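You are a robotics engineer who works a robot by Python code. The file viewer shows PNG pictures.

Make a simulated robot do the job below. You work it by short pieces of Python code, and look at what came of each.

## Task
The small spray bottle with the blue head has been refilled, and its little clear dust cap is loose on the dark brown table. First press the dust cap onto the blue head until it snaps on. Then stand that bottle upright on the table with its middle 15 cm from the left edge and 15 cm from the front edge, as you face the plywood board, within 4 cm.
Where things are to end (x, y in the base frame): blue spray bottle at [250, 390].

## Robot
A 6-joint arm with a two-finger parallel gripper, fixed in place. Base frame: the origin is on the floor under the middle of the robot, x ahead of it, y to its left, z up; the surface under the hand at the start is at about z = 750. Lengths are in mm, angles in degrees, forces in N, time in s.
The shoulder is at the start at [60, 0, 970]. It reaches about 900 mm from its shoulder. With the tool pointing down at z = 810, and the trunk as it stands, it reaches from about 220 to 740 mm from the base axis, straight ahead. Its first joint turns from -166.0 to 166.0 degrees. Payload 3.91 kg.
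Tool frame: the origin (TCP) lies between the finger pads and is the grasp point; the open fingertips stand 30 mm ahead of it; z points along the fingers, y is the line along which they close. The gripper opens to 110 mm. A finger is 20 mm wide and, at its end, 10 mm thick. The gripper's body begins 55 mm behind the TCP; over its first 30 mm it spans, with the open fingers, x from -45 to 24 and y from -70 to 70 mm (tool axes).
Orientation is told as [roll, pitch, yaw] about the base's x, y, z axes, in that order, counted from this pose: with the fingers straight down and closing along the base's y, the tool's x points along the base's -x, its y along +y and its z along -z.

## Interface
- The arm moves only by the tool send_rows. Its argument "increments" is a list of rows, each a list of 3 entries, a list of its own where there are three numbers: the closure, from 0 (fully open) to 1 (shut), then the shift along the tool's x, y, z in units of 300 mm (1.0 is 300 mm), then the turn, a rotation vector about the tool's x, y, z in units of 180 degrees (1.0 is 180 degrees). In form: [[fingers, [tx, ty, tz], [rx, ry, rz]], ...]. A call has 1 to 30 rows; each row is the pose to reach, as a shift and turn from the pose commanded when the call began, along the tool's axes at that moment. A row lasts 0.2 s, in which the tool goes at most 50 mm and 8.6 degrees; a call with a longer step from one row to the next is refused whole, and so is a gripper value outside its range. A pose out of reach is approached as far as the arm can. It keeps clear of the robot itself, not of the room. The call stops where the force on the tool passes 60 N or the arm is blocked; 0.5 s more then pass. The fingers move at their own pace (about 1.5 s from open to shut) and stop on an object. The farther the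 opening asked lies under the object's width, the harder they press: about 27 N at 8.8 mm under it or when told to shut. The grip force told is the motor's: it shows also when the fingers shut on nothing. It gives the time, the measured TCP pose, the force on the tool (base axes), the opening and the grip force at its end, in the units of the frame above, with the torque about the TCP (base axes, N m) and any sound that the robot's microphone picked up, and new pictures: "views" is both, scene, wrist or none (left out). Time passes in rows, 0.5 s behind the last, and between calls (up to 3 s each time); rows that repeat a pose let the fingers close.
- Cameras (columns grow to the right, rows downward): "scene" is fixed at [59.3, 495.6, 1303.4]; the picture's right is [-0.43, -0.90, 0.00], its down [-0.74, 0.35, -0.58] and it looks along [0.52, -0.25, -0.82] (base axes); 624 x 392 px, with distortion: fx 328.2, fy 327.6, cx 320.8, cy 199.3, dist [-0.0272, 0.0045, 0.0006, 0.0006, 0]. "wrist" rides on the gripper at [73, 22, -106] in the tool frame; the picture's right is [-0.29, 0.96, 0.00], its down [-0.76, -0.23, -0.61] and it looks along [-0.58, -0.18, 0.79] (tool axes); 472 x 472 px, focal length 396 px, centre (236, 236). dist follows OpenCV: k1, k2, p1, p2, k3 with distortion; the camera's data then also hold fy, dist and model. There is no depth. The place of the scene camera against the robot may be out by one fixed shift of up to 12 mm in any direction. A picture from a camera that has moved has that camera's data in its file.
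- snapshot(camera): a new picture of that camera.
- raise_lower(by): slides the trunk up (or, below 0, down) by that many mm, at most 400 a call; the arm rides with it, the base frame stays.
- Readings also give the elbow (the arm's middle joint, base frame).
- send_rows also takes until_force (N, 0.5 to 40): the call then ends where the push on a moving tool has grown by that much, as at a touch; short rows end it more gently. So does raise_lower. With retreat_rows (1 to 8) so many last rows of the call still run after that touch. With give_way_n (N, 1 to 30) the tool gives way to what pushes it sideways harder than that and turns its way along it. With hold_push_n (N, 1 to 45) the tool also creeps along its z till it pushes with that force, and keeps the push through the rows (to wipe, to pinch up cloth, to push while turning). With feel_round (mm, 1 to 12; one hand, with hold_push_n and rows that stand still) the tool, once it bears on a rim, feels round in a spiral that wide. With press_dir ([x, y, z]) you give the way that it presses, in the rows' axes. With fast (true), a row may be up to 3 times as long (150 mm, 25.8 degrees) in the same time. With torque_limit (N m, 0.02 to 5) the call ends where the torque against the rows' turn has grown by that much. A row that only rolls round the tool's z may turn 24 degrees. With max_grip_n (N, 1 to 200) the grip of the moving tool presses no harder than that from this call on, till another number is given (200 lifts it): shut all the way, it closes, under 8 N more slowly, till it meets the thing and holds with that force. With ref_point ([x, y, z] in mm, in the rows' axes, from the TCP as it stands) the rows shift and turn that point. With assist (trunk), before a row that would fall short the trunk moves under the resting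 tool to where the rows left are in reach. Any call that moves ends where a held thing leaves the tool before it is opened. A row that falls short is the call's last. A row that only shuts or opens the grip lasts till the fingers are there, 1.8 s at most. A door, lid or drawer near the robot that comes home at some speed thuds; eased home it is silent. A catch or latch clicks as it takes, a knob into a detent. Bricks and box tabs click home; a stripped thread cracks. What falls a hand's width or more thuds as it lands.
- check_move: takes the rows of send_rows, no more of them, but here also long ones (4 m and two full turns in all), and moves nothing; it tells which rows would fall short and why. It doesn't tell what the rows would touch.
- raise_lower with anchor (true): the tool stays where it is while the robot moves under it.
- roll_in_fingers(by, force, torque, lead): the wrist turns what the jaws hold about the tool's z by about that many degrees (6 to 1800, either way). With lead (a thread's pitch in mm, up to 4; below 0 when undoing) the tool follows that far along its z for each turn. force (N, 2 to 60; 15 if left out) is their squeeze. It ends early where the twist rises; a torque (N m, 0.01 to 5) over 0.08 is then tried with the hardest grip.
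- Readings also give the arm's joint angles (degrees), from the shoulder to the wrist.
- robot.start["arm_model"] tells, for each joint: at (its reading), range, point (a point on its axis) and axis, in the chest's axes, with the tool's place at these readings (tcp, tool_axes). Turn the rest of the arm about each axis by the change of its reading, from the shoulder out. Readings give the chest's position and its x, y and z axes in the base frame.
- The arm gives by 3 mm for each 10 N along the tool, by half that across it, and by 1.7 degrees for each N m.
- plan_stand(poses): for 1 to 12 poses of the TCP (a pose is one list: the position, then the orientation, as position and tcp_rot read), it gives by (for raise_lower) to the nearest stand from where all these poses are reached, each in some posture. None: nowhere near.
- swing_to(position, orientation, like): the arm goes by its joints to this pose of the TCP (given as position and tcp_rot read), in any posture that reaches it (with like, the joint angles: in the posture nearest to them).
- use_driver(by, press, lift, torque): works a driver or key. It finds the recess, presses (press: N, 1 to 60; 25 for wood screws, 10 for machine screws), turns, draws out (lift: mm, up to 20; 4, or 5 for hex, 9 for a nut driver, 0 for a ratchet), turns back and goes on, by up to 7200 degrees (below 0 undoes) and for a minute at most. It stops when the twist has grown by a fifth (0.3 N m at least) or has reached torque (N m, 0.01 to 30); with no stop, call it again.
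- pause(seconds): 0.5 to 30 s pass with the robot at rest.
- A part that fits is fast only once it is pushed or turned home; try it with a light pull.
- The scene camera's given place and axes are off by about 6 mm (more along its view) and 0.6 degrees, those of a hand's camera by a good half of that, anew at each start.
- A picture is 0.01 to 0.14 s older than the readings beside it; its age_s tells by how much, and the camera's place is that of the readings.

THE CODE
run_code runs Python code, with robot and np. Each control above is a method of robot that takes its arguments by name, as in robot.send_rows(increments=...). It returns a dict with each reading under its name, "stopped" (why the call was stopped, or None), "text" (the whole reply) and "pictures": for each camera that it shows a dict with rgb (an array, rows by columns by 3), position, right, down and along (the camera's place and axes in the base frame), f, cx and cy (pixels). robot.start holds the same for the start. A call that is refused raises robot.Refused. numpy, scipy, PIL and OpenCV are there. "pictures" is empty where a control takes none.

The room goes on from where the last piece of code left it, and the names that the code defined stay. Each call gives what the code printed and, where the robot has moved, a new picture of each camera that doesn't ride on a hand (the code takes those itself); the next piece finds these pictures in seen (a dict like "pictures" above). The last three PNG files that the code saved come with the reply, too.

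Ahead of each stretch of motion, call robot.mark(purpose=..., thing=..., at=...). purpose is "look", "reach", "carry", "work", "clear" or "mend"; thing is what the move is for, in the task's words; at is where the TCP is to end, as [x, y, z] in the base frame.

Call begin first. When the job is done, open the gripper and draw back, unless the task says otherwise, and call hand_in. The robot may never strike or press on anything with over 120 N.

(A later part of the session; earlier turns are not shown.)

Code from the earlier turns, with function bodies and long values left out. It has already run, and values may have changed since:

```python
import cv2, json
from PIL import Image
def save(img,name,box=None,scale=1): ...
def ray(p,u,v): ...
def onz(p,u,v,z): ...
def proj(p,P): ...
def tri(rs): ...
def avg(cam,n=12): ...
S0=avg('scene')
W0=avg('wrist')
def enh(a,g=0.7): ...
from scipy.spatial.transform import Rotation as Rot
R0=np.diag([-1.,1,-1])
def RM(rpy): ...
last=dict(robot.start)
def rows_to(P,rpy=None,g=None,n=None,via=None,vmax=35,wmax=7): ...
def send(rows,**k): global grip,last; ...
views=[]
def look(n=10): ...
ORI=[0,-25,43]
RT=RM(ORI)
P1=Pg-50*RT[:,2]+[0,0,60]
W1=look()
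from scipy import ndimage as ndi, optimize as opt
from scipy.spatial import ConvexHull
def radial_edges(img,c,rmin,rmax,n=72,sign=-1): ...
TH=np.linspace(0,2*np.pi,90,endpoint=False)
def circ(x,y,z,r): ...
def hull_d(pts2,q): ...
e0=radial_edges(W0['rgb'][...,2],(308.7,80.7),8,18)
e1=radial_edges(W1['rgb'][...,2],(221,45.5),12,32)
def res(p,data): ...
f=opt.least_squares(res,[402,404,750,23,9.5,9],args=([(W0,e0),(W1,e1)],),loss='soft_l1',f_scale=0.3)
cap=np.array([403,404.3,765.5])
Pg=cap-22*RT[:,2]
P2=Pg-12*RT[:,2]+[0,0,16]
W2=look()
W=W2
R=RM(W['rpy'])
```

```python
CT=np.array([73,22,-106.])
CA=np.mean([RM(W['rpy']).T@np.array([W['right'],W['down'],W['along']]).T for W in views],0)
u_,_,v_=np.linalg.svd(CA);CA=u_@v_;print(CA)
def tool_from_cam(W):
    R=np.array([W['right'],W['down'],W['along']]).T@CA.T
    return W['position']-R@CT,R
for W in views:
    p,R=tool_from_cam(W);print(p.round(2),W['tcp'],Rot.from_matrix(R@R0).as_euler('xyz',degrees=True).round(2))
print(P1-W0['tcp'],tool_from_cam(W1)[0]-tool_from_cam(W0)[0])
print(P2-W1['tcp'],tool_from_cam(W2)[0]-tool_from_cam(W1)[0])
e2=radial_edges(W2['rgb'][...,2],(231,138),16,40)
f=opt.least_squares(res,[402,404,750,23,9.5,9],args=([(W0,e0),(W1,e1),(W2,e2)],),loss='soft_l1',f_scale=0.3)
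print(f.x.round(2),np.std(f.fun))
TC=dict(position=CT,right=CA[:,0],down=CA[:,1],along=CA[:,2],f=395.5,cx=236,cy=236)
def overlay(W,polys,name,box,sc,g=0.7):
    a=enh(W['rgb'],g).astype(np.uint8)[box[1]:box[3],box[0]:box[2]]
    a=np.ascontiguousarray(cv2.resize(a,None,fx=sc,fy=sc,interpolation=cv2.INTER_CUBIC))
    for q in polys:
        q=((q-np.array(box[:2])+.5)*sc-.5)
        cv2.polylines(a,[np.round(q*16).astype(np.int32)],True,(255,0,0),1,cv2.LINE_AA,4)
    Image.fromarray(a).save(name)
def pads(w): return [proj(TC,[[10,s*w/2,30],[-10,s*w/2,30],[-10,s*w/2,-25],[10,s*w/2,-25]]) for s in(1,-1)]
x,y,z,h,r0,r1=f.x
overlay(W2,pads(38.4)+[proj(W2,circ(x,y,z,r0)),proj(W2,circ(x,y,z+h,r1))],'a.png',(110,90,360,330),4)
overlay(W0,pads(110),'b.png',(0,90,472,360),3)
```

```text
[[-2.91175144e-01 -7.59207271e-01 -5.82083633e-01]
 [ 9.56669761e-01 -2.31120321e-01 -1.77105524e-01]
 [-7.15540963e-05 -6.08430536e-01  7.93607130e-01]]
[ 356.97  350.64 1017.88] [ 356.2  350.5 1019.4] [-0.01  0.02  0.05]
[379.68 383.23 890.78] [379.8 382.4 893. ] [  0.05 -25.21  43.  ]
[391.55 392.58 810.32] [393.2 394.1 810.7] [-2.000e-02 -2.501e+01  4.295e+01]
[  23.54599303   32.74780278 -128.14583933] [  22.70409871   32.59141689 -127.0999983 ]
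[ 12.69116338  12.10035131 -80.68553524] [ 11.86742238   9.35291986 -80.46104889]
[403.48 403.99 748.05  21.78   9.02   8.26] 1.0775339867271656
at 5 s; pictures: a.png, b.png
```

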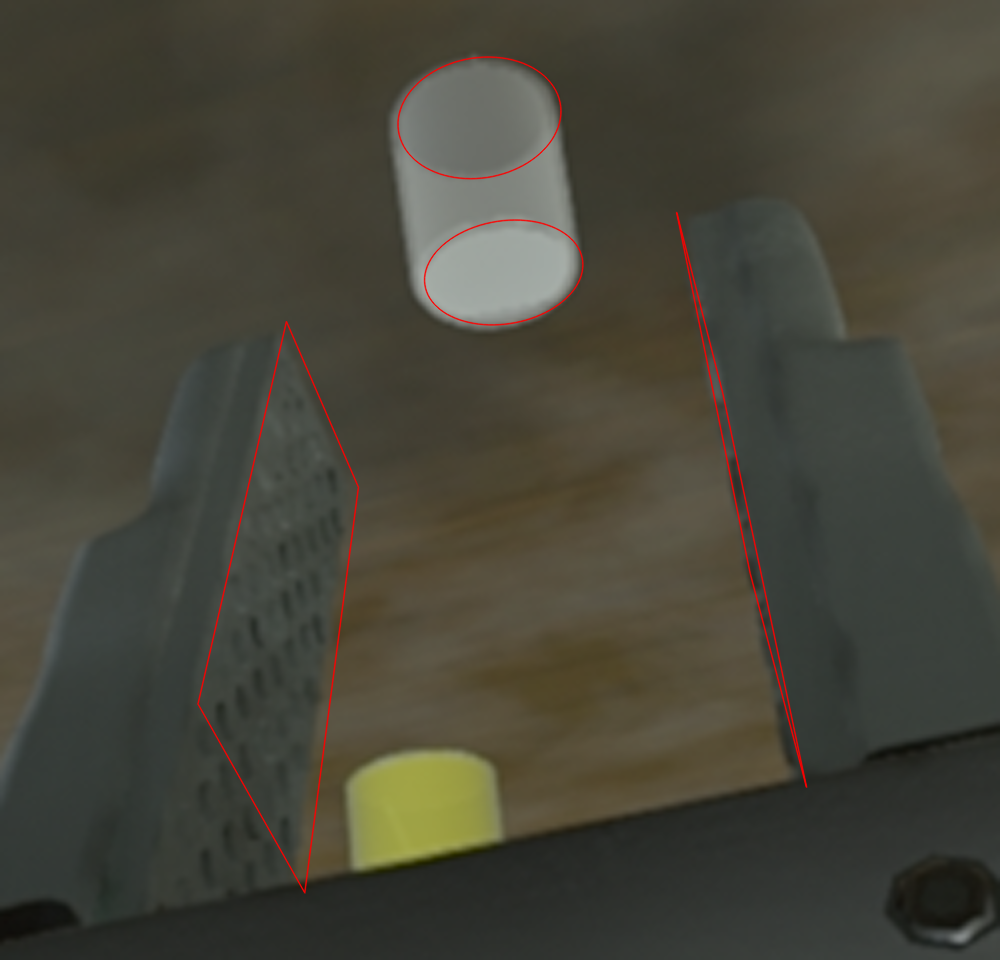

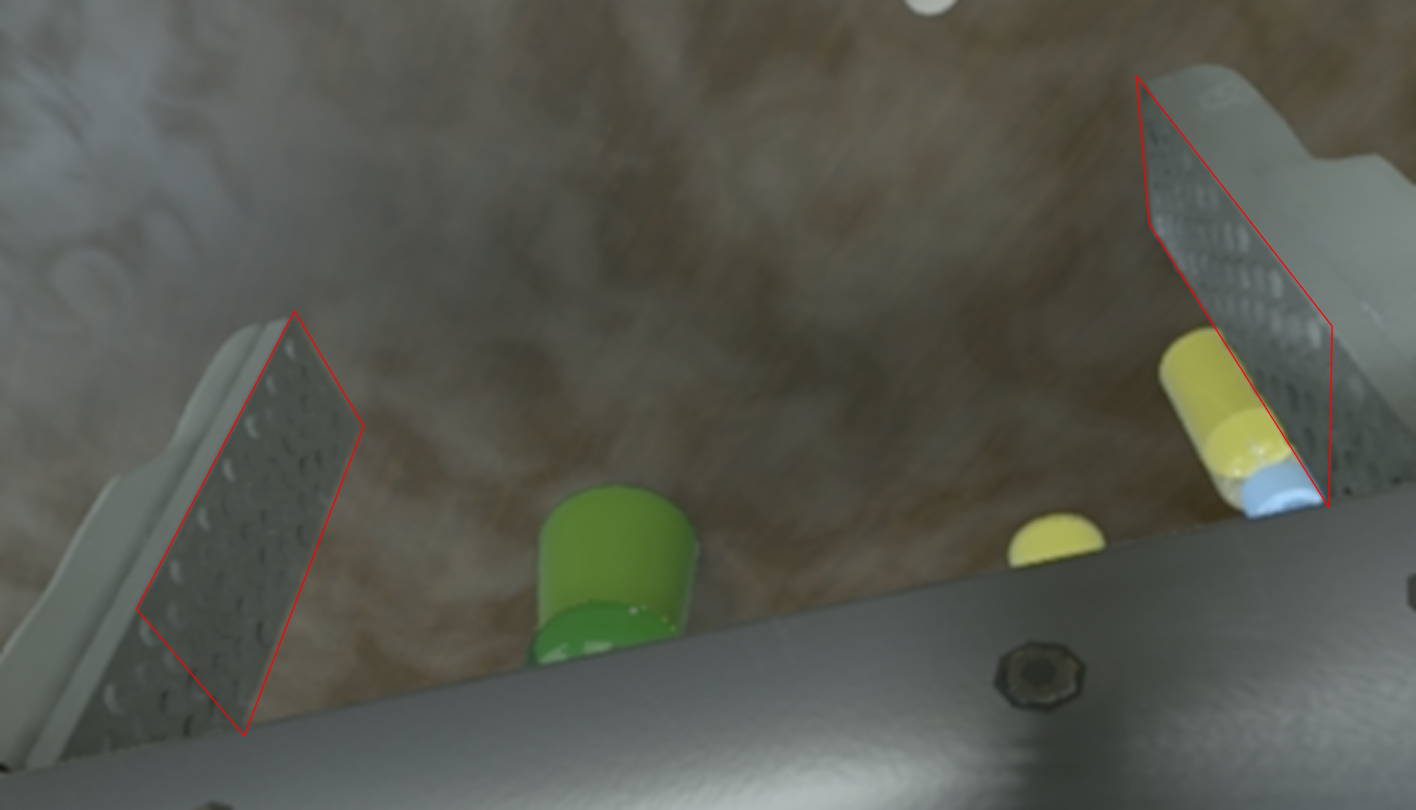

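```python
def camrel(W):
    # camera in a frame with base axes and origin at the TCP
    R=Rot.from_matrix([tool_from_cam(W)[1],RM(W['rpy'])]).mean().as_matrix()
    return dict(position=R@CT,right=R@CA[:,0],down=R@CA[:,1],along=R@CA[:,2],f=395.5,cx=236,cy=236,rgb=W['rgb'],R=R)
C2=camrel(W2)
g=opt.least_squares(lambda p:res([p[0],p[1],748.6-810.5,p[2],p[3],p[4]],[(C2,e2)]),[10,10,21,9,9],loss='soft_l1',f_scale=.3)
print(g.x.round(2),np.std(g.fun))
d=np.array([g.x[0],g.x[1],748.6-810.5+16])-22*RT[:,2];print(d)
def rel(d,**k): return rows_to(np.array(last['position'])+d,None,**k)
robot.mark(purpose='reach',thing='clear dust cap',at=(np.array(last['position'])+d).round(1).tolist())
send(rel(d,g=0.74,n=5),until_force=6)
W3=look();C3=camrel(W3)
c=22*RT[:,2]-[0,0,16]
overlay(W3,[proj(C3,circ(*c,8.9)),proj(C3,circ(c[0],c[1],c[2]+21.2,8.6))],'a.png',(160,110,320,270),6)
```

```text
[12.37 10.79 21.28  9.2   8.68] 0.19325107425874405
[  5.57078771   4.45325825 -25.96122869]
time: 6.7
position: [397.5, 399.0, 785.5]
tcp_rot: [-0.1, -24.8, 42.9]
ft_force: [0.2, -0.2, -0.4]
ft_torque: [-0.01, -0.02, -0.02]
grip_width: 28.9
grip_force: 0.0
joint angles: [-51.1, 45.6, 0.0, 93.5, -12.1, 16.5, 18.9]
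 | stopped: None
{"joints allow a turn about the tool's z of": [150.0, -190.0]}
at 7 s; pictures: scene, a.png
```

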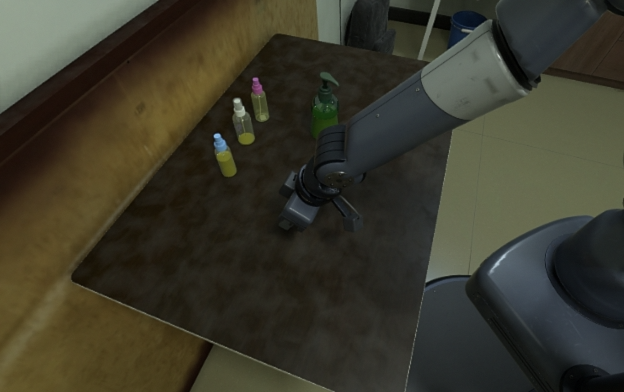

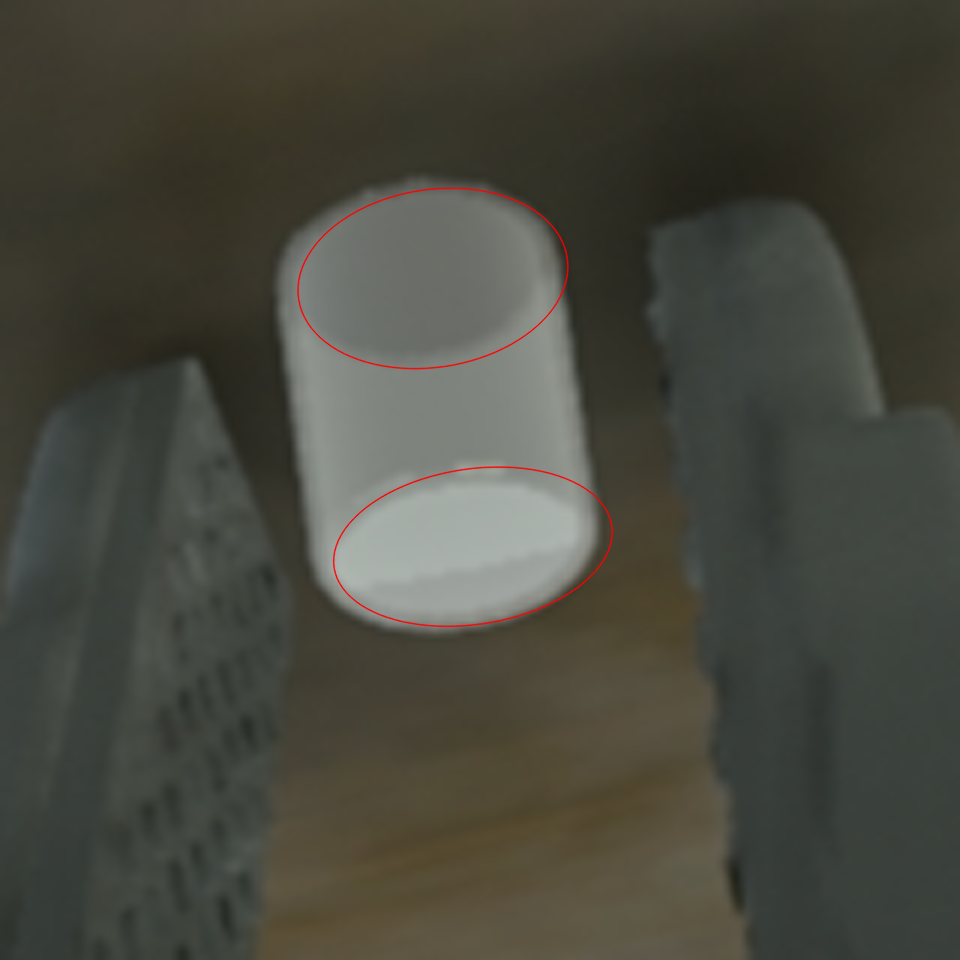

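```python
send([[1.0,[0,0,0],[0,0,0]]],max_grip_n=16)
W4=look();C4=camrel(W4)
overlay(W4,[proj(C4,circ(*c,8.9)),proj(C4,circ(c[0],c[1],c[2]+21.2,8.6))],'a.png',(160,110,320,270),6)
```

```text
time: 8.0
position: [398.6, 399.2, 784.8]
tcp_rot: [0.0, -24.7, 42.8]
ft_force: [0.5, -1.2, 0.4]
mean force: [-0.02, -0.22, 0.09]
ft_torque: [0.03, -0.01, -0.02]
grip_width: 17.2
grip_force: 15.1
joint angles: [-50.9, 45.6, 0.0, 93.5, -11.8, 16.5, 18.6]
 | stopped: None
{'mean force': [-0.02, -0.22, 0.09], "joints allow a turn about the tool's z of": [150.0, -190.0]}
at 8 s; pictures: scene, a.png
```

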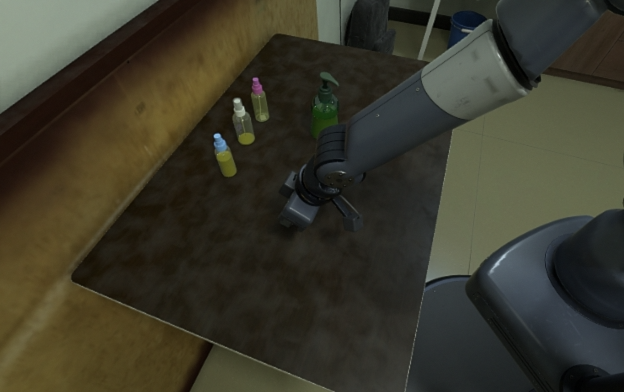

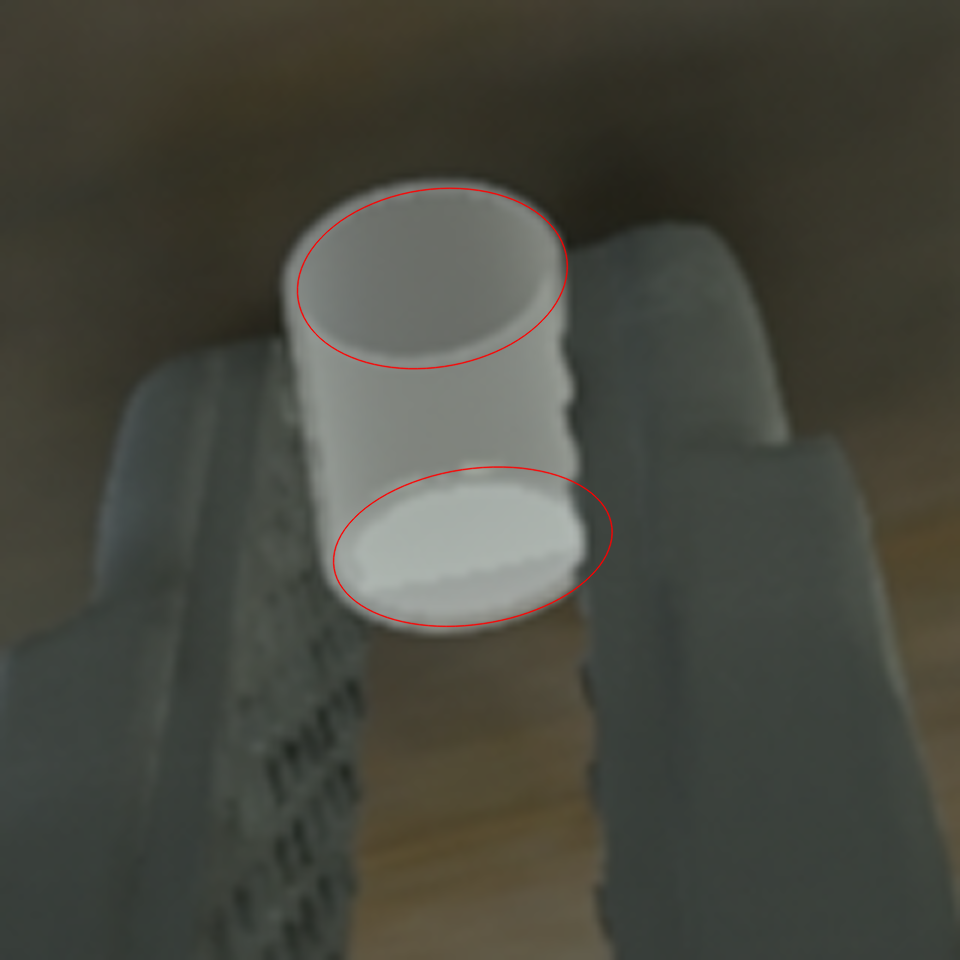

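```python
o,dd=ray(S0,198+288/15-.5,125+162/15-.5);t=(570.5-o[0])/dd[0];print('head top by scene',o+dd*t)
e3=radial_edges(W3['rgb'][...,2],(232.5,177),18,44)
C3=camrel(W3)
g=opt.least_squares(lambda p:res([p[0],p[1],748.6-784.9,p[2],p[3],p[4]],[(C3,e3)]),[7,6,21,9,9],loss='soft_l1',f_scale=.3)
print(g.x.round(2),np.std(g.fun))
caprel=np.array([g.x[0],g.x[1],748.6-784.9])
B=np.array([576.5,478.3,858.])
Pover=B-caprel+[0,0,6]
P5=Pover+[-32,-16,24]
rows=rows_to(P5,None,via=[np.array(last['position'])+[5,3,115]])
print(P5,robot.check_move(increments=rows)['text'])
robot.mark(purpose='carry',thing='clear dust cap',at=Pover.round(1).tolist())
d5=P5-np.array(last['position'])
send(rows)
W5=look();save(enh(W5['rgb']),'a.png',None,2)
save(enh(W5['S']['rgb']),'b.png',(185,95,275,185),10)
```

```text
head top by scene [570.5        477.89755105 856.91653284]
[ 7.33  5.46 21.52  9.26  8.75] 0.2085274666953196
[537.16622499 456.83634732 924.3       ] every row is in reach
time: 10.6
position: [537.3, 456.3, 923.8]
tcp_rot: [0.0, -24.8, 43.1]
ft_force: [1.0, -0.8, 0.6]
ft_torque: [0.03, 0.0, -0.03]
grip_width: 16.4
grip_force: 14.1
joint angles: [-43.7, 49.2, 0.0, 56.2, -0.4, 49.6, 1.0]
 | stopped: None
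{"joints allow a turn about the tool's z of": [170.0, -170.0]}
at 11 s; pictures: scene, a.png, b.png
```

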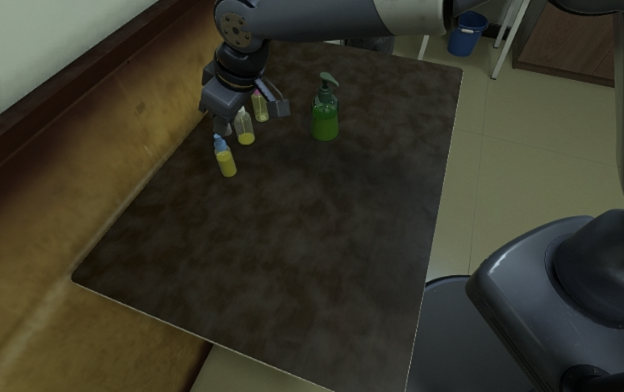

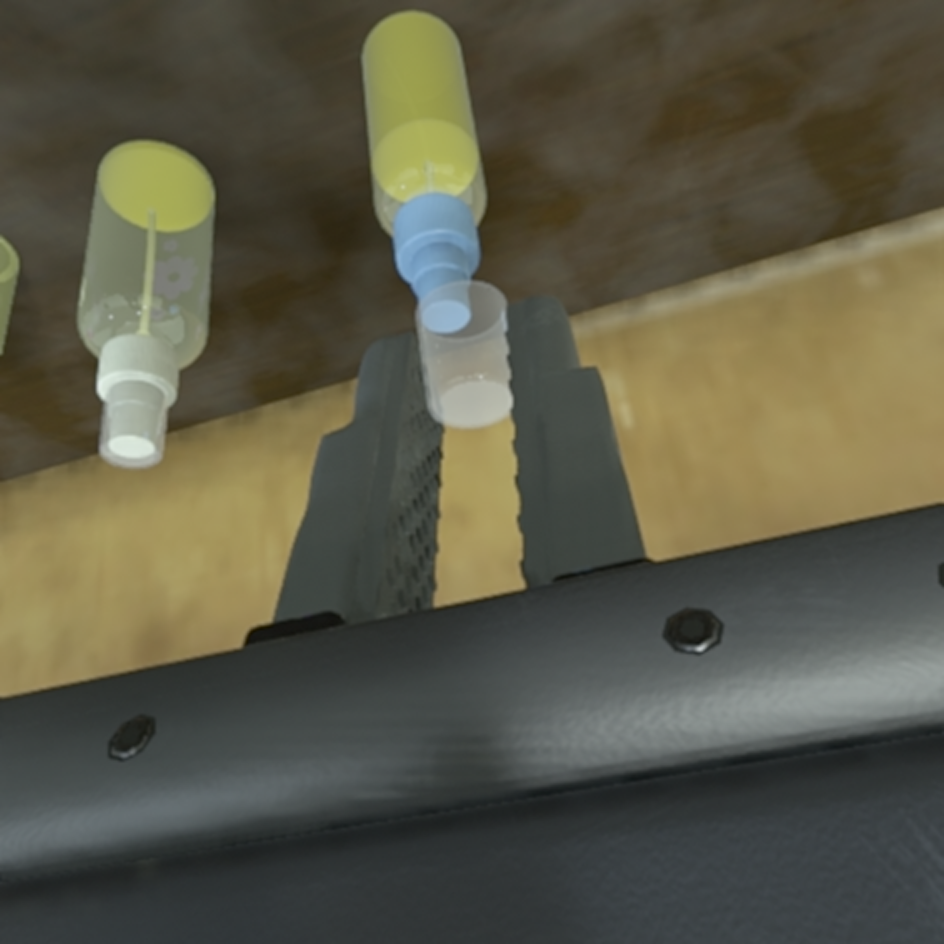

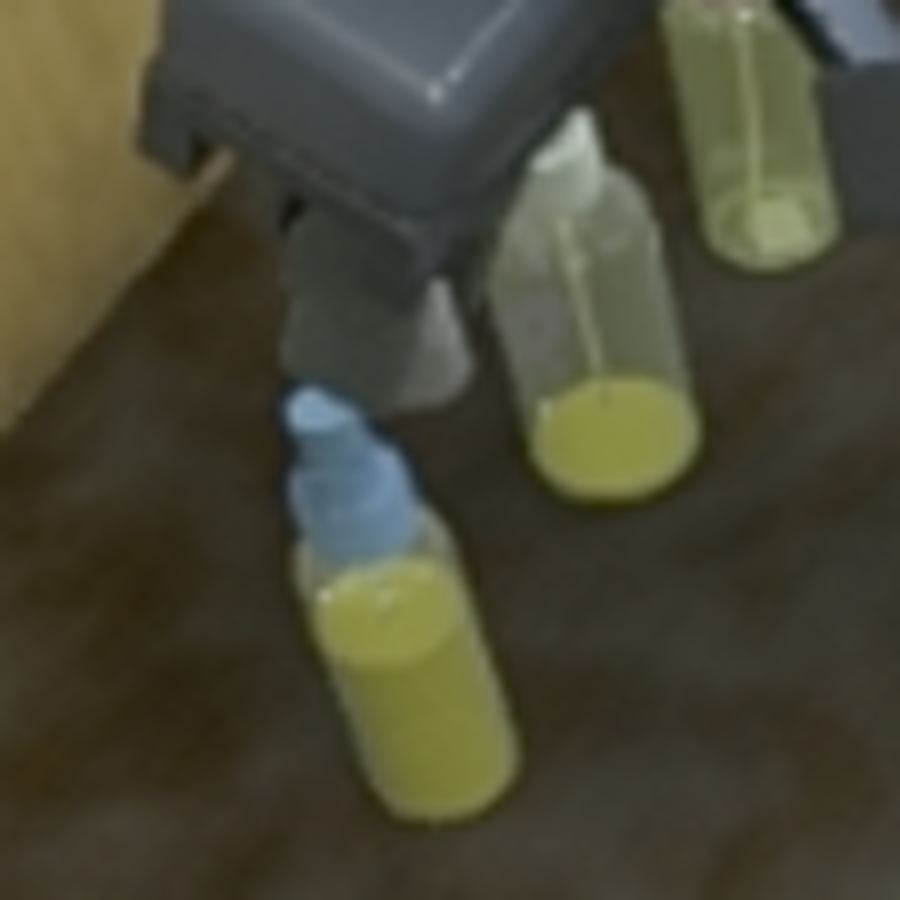

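```python
save(enh(W5['rgb'],1),'a.png',(180,85,270,175),11)
save(enh(W5['rgb']),'b.png',(165,0,265,125),8)
C5=camrel(W5)
overlay(W5,[proj(C4,circ(*c,8.9)),proj(C4,circ(c[0],c[1],c[2]+21.2,8.6))],'c.png',(160,110,320,270),6)
for W in views:
    p,R=tool_from_cam(W);print(p.round(2),W['tcp'],Rot.from_matrix(R@R0).as_euler('xyz',degrees=True).round(2))
```

```text
[ 356.97  350.64 1017.88] [ 356.2  350.5 1019.4] [-0.01  0.02  0.05]
[379.68 383.23 890.78] [379.8 382.4 893. ] [  0.05 -25.21  43.  ]
[391.55 392.58 810.32] [393.2 394.1 810.7] [-2.000e-02 -2.501e+01  4.295e+01]
[396.73 399.54 784.27] [397.5 399.  785.5] [-4.000e-02 -2.468e+01  4.310e+01]
[397.16 398.16 784.88] [398.6 399.2 784.8] [ 1.000e-02 -2.480e+01  4.301e+01]
[537.19 457.23 924.  ] [537.3 456.3 923.8] [ -0.11 -24.78  43.1 ]
at 11 s; pictures: a.png, b.png, c.png
```

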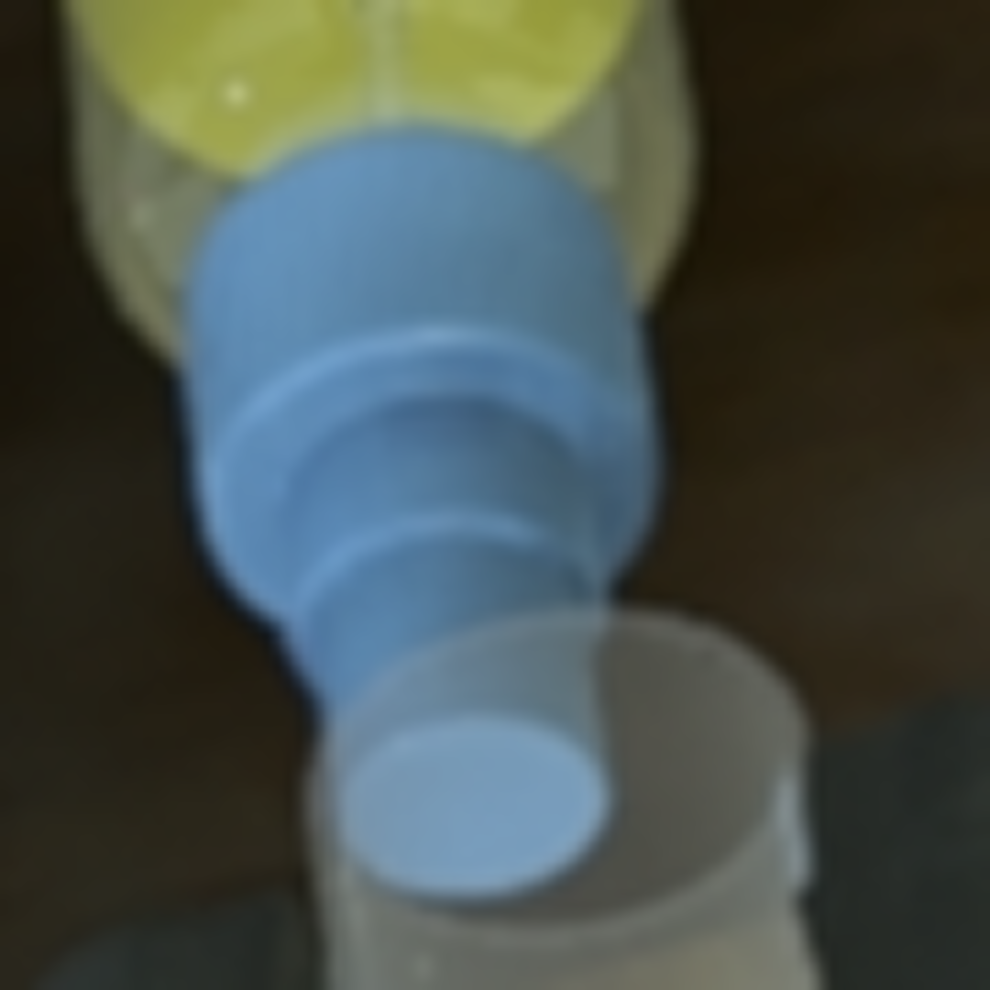

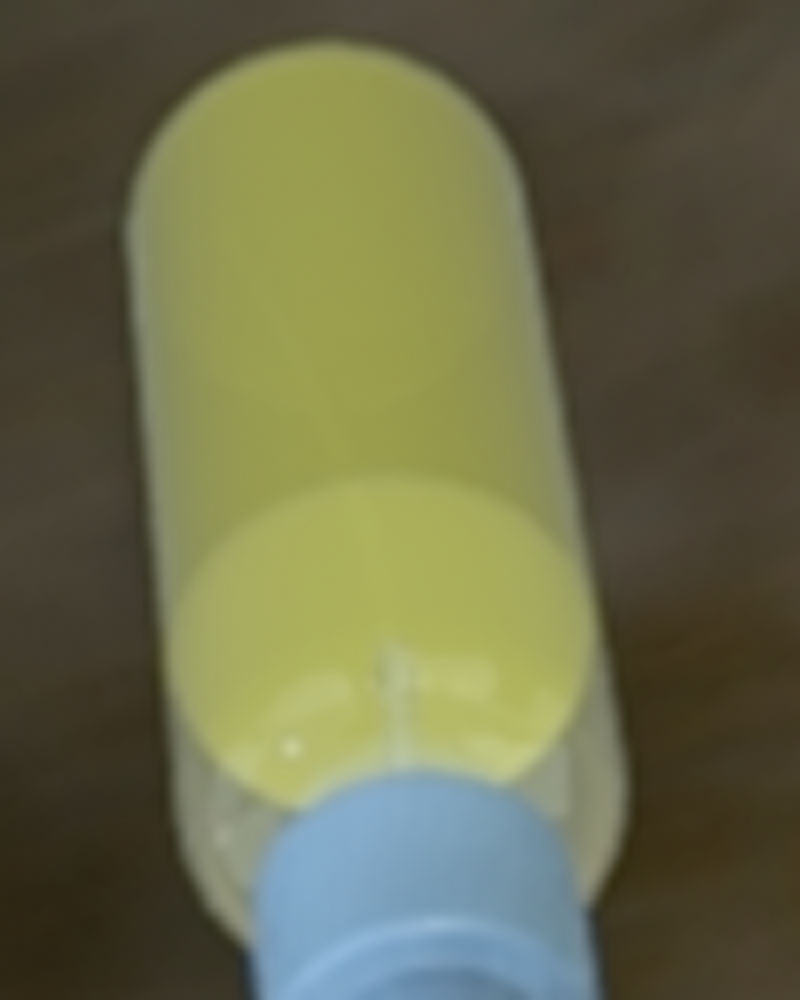

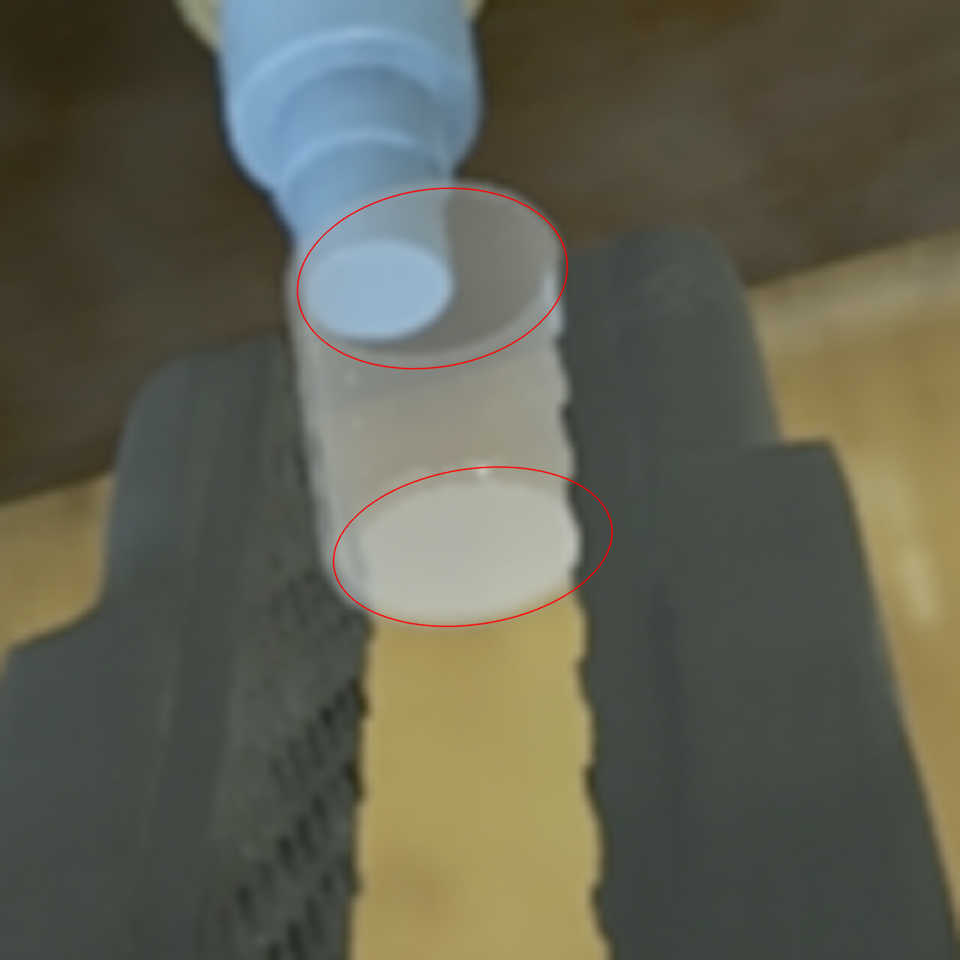

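```python
b0=onz(W5,204.75,28,748.6);print(b0)
def zat(W,u,v,xy):
    o,d=ray(W,u,v);t=np.dot(np.array(xy)-o[:2],d[:2])/np.dot(d[:2],d[:2]);return o+d*t
print(zat(W5,222.7,157.8,b0[:2]), zat(W5,180+432/11-.5,85+485/11-.5,b0[:2]))
def hull_samples(pts2,step=1.5):
    h=ConvexHull(pts2);V=pts2[h.vertices];V=np.r_[V,V[:1]]
    L=np.r_[0,np.cumsum(np.linalg.norm(np.diff(V,axis=0),axis=1))]
    s=np.arange(0,L[-1],step);q=np.stack([np.interp(s,L,V[:,0]),np.interp(s,L,V[:,1])],1)
    t=np.roll(q,-1,0)-np.roll(q,1,0);t/=np.linalg.norm(t,axis=1)[:,None]
    n=np.stack([t[:,1],-t[:,0]],1);n*=np.sign(((q-q.mean(0))*n).sum(1))[:,None]
    return q,n
def snap(img,q,n,w=3,sign=-1):
    out=[];rs=np.arange(-w-1,w+1,.1);co=ndi.spline_filter(img,3)
    for a,b in zip(q,n):
        pr=ndi.map_coordinates(co,[a[1]+rs*b[1],a[0]+rs*b[0]],order=3,mode='nearest',prefilter=False)
        g=ndi.gaussian_filter1d(pr,3,order=1);g=(sign*g if sign else abs(g));g[:10]=-9;g[-10:]=-9;out.append(a+b*rs[np.argmax(g)])
    return np.array(out).reshape(-1,2)
def lum(W): return W['rgb']@np.array([.3,.59,.11])
G=dict(bx=b0[0],by=b0[1],z0=748.6,rb=15.5,rc=11,zc0=823.5,zc1=837.5,rt=6,zt=857,cx=404.3,cy=404.3,ch=21.4,cr0=9.2,cr1=8.7,rl=14.7,zl=798)
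def part(G,k):
    x,y=G['bx'],G['by']
    if k=='body': return np.r_[circ(x,y,G['z0'],G['rb']-.7),circ(x,y,G['z0']+1,G['rb']),circ(x,y,G['z0']+64,G['rb'])]
    if k=='collar': return np.r_[circ(x,y,G['zc0'],G['rc']),circ(x,y,G['zc1'],G['rc'])]
    if k=='ctop': return circ(x,y,G['zc1'],G['rc']-.3)
    if k=='top': return circ(x,y,G['zt'],G['rt'])
    if k=='liq': return circ(x,y,G['zl'],G['rl'])
    if k=='cap': return np.r_[circ(G['cx'],G['cy'],G['z0'],G['cr0']),circ(G['cx'],G['cy'],G['z0']+G['ch'],G['cr1'])]
G['zt']=zat(W5,222.7,157.8,b0[:2])[2];G['zc1']=zat(W5,180+432/11-.5,85+485/11-.5,b0[:2])[2];G['zc0']=G['zc1']-13.5
G['zl']=zat(W5,165+382/8-.5,645/8-.5,b0[:2])[2]
def outl(W,ks): return [hull_samples(proj(W,part(G,k)))[0] for k in ks]
overlay(W5,outl(W5,['body','collar','ctop','top','liq']),'a.png',(160,0,270,175),6)
overlay(W1,outl(W1,['body','collar','ctop','top','liq']),'b.png',(170,195,270,315),8)
overlay(W0,outl(W0,['body','collar','ctop','top','liq']),'c.png',(375,190,455,270),12)
```

```text
[578.50930091 479.70843027 748.6       ]
[578.35003209 479.97425226 856.5219251 ] [578.34918683 479.9756568  836.21423878]
at 11 s; pictures: a.png, b.png, c.png
```

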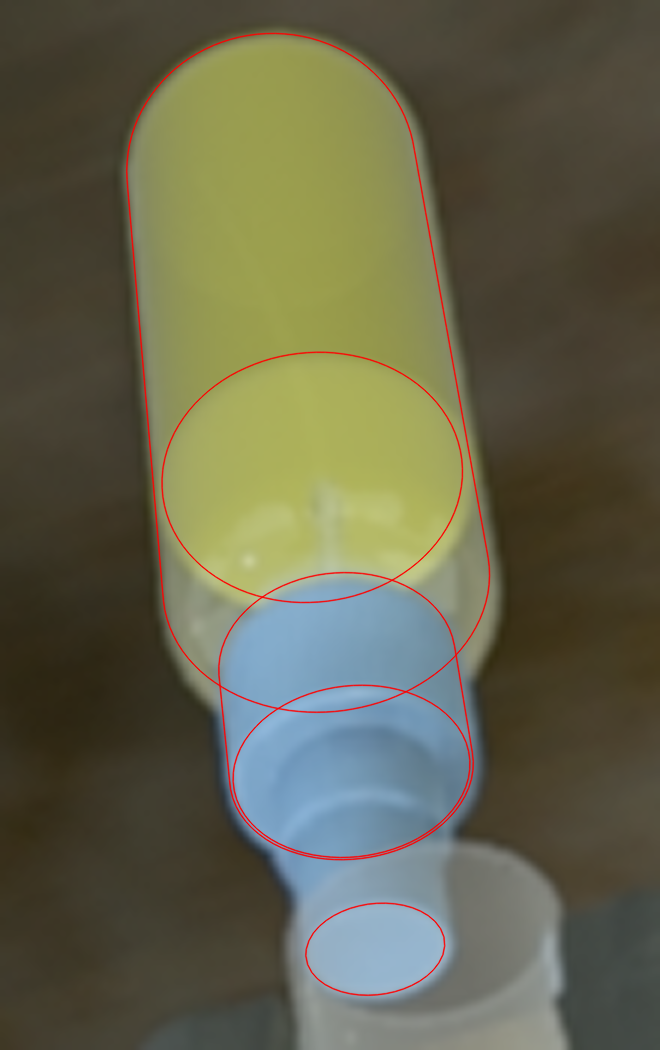

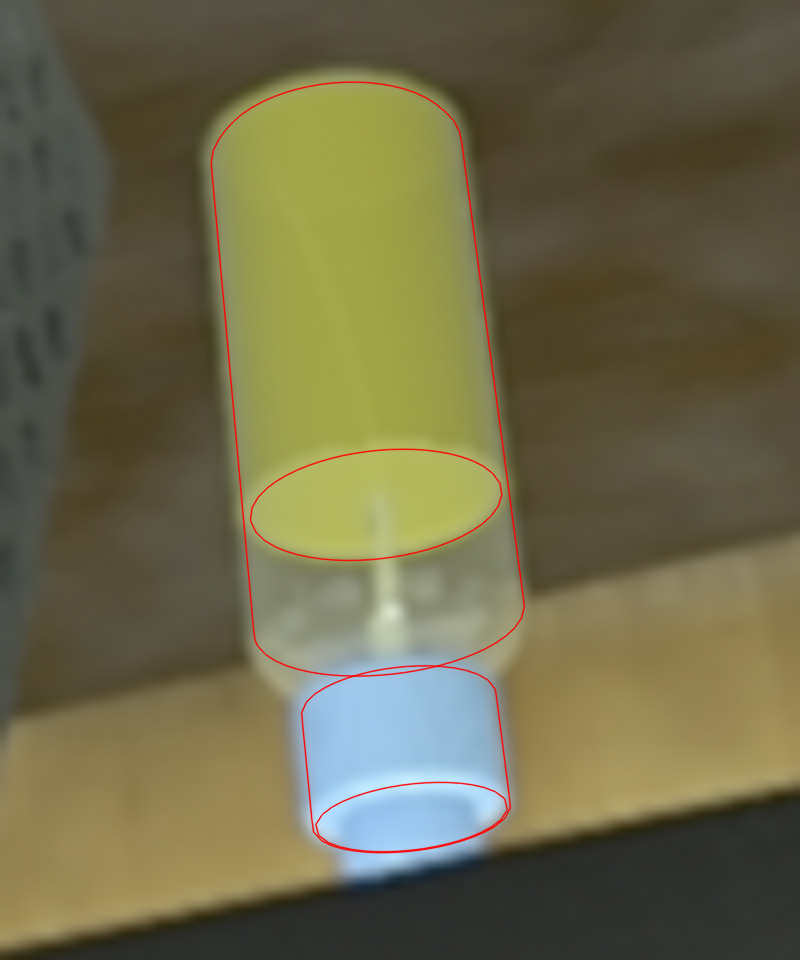

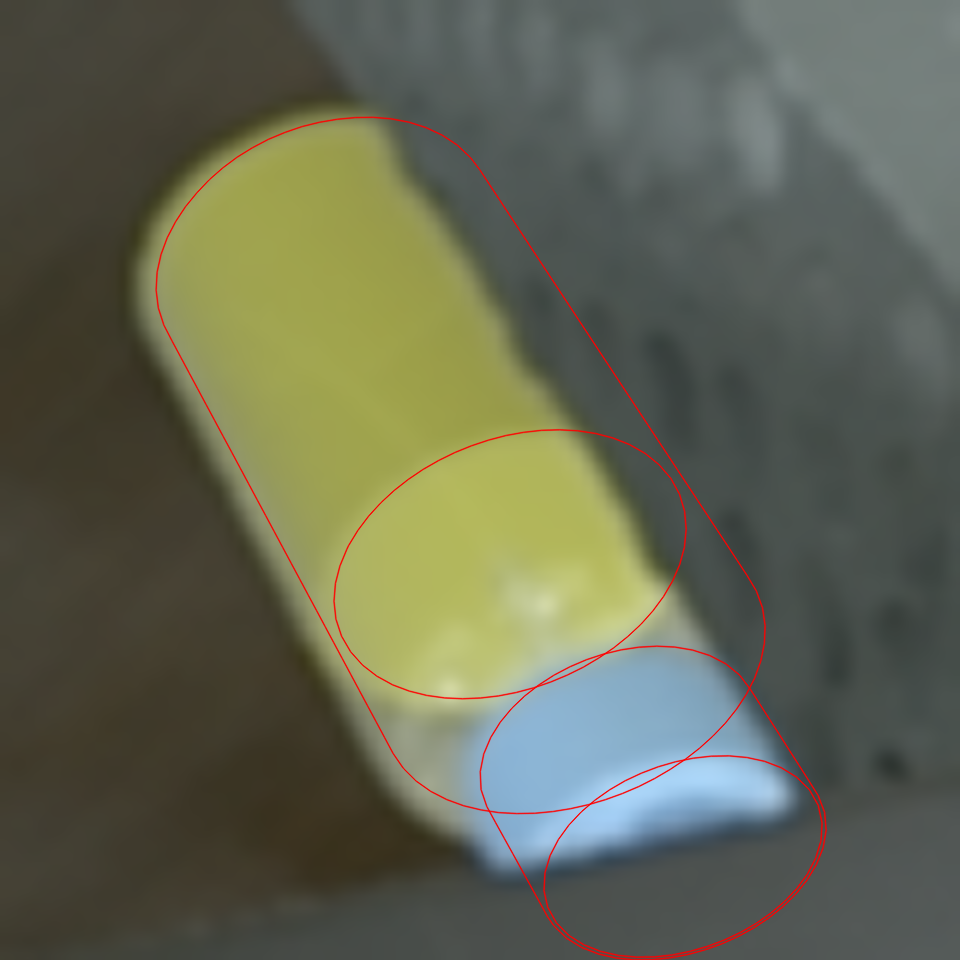

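```python
def pose(W):
    p,R=tool_from_cam(W);return (p+W['tcp'])/2,Rot.from_matrix([R,RM(W['rpy'])]).mean().as_matrix()
caprel=np.array([7.15,5.7,-36.3])
B=np.array([578.0,479.4,856.5])
Pover=B-caprel+[0,0,7]
d6=Pover-pose(W5)[0];print(d6)
robot.mark(purpose='carry',thing='clear dust cap',at=Pover.round(1).tolist())
send(rel(d6,via=[np.array(last['position'])+[d6[0]*.8,d6[1]*.8,-4]],n=5))
W6=look()
overlay(W6,outl(W6,['body','collar','ctop','top','liq']),'a.png',(160,0,290,225),5)
save(enh(W6['S']['rgb']),'b.png',(185,95,275,185),10)
save(enh(W6['rgb']),'c.png',None,2)
```

```text
[ 33.60422003  16.93730662 -24.10124388]
time: 12.0
position: [569.2, 473.5, 901.1]
tcp_rot: [0.0, -24.8, 43.1]
ft_force: [-0.6, -0.4, 0.5]
ft_torque: [-0.02, -0.03, 0.02]
grip_width: 16.4
grip_force: 14.5
joint angles: [-42.8, 56.7, 0.0, 46.5, 0.1, 51.8, -0.2]
 | stopped: None
{"joints allow a turn about the tool's z of": [170.0, -170.0]}
at 12 s; pictures: scene, a.png, b.png, c.png
```

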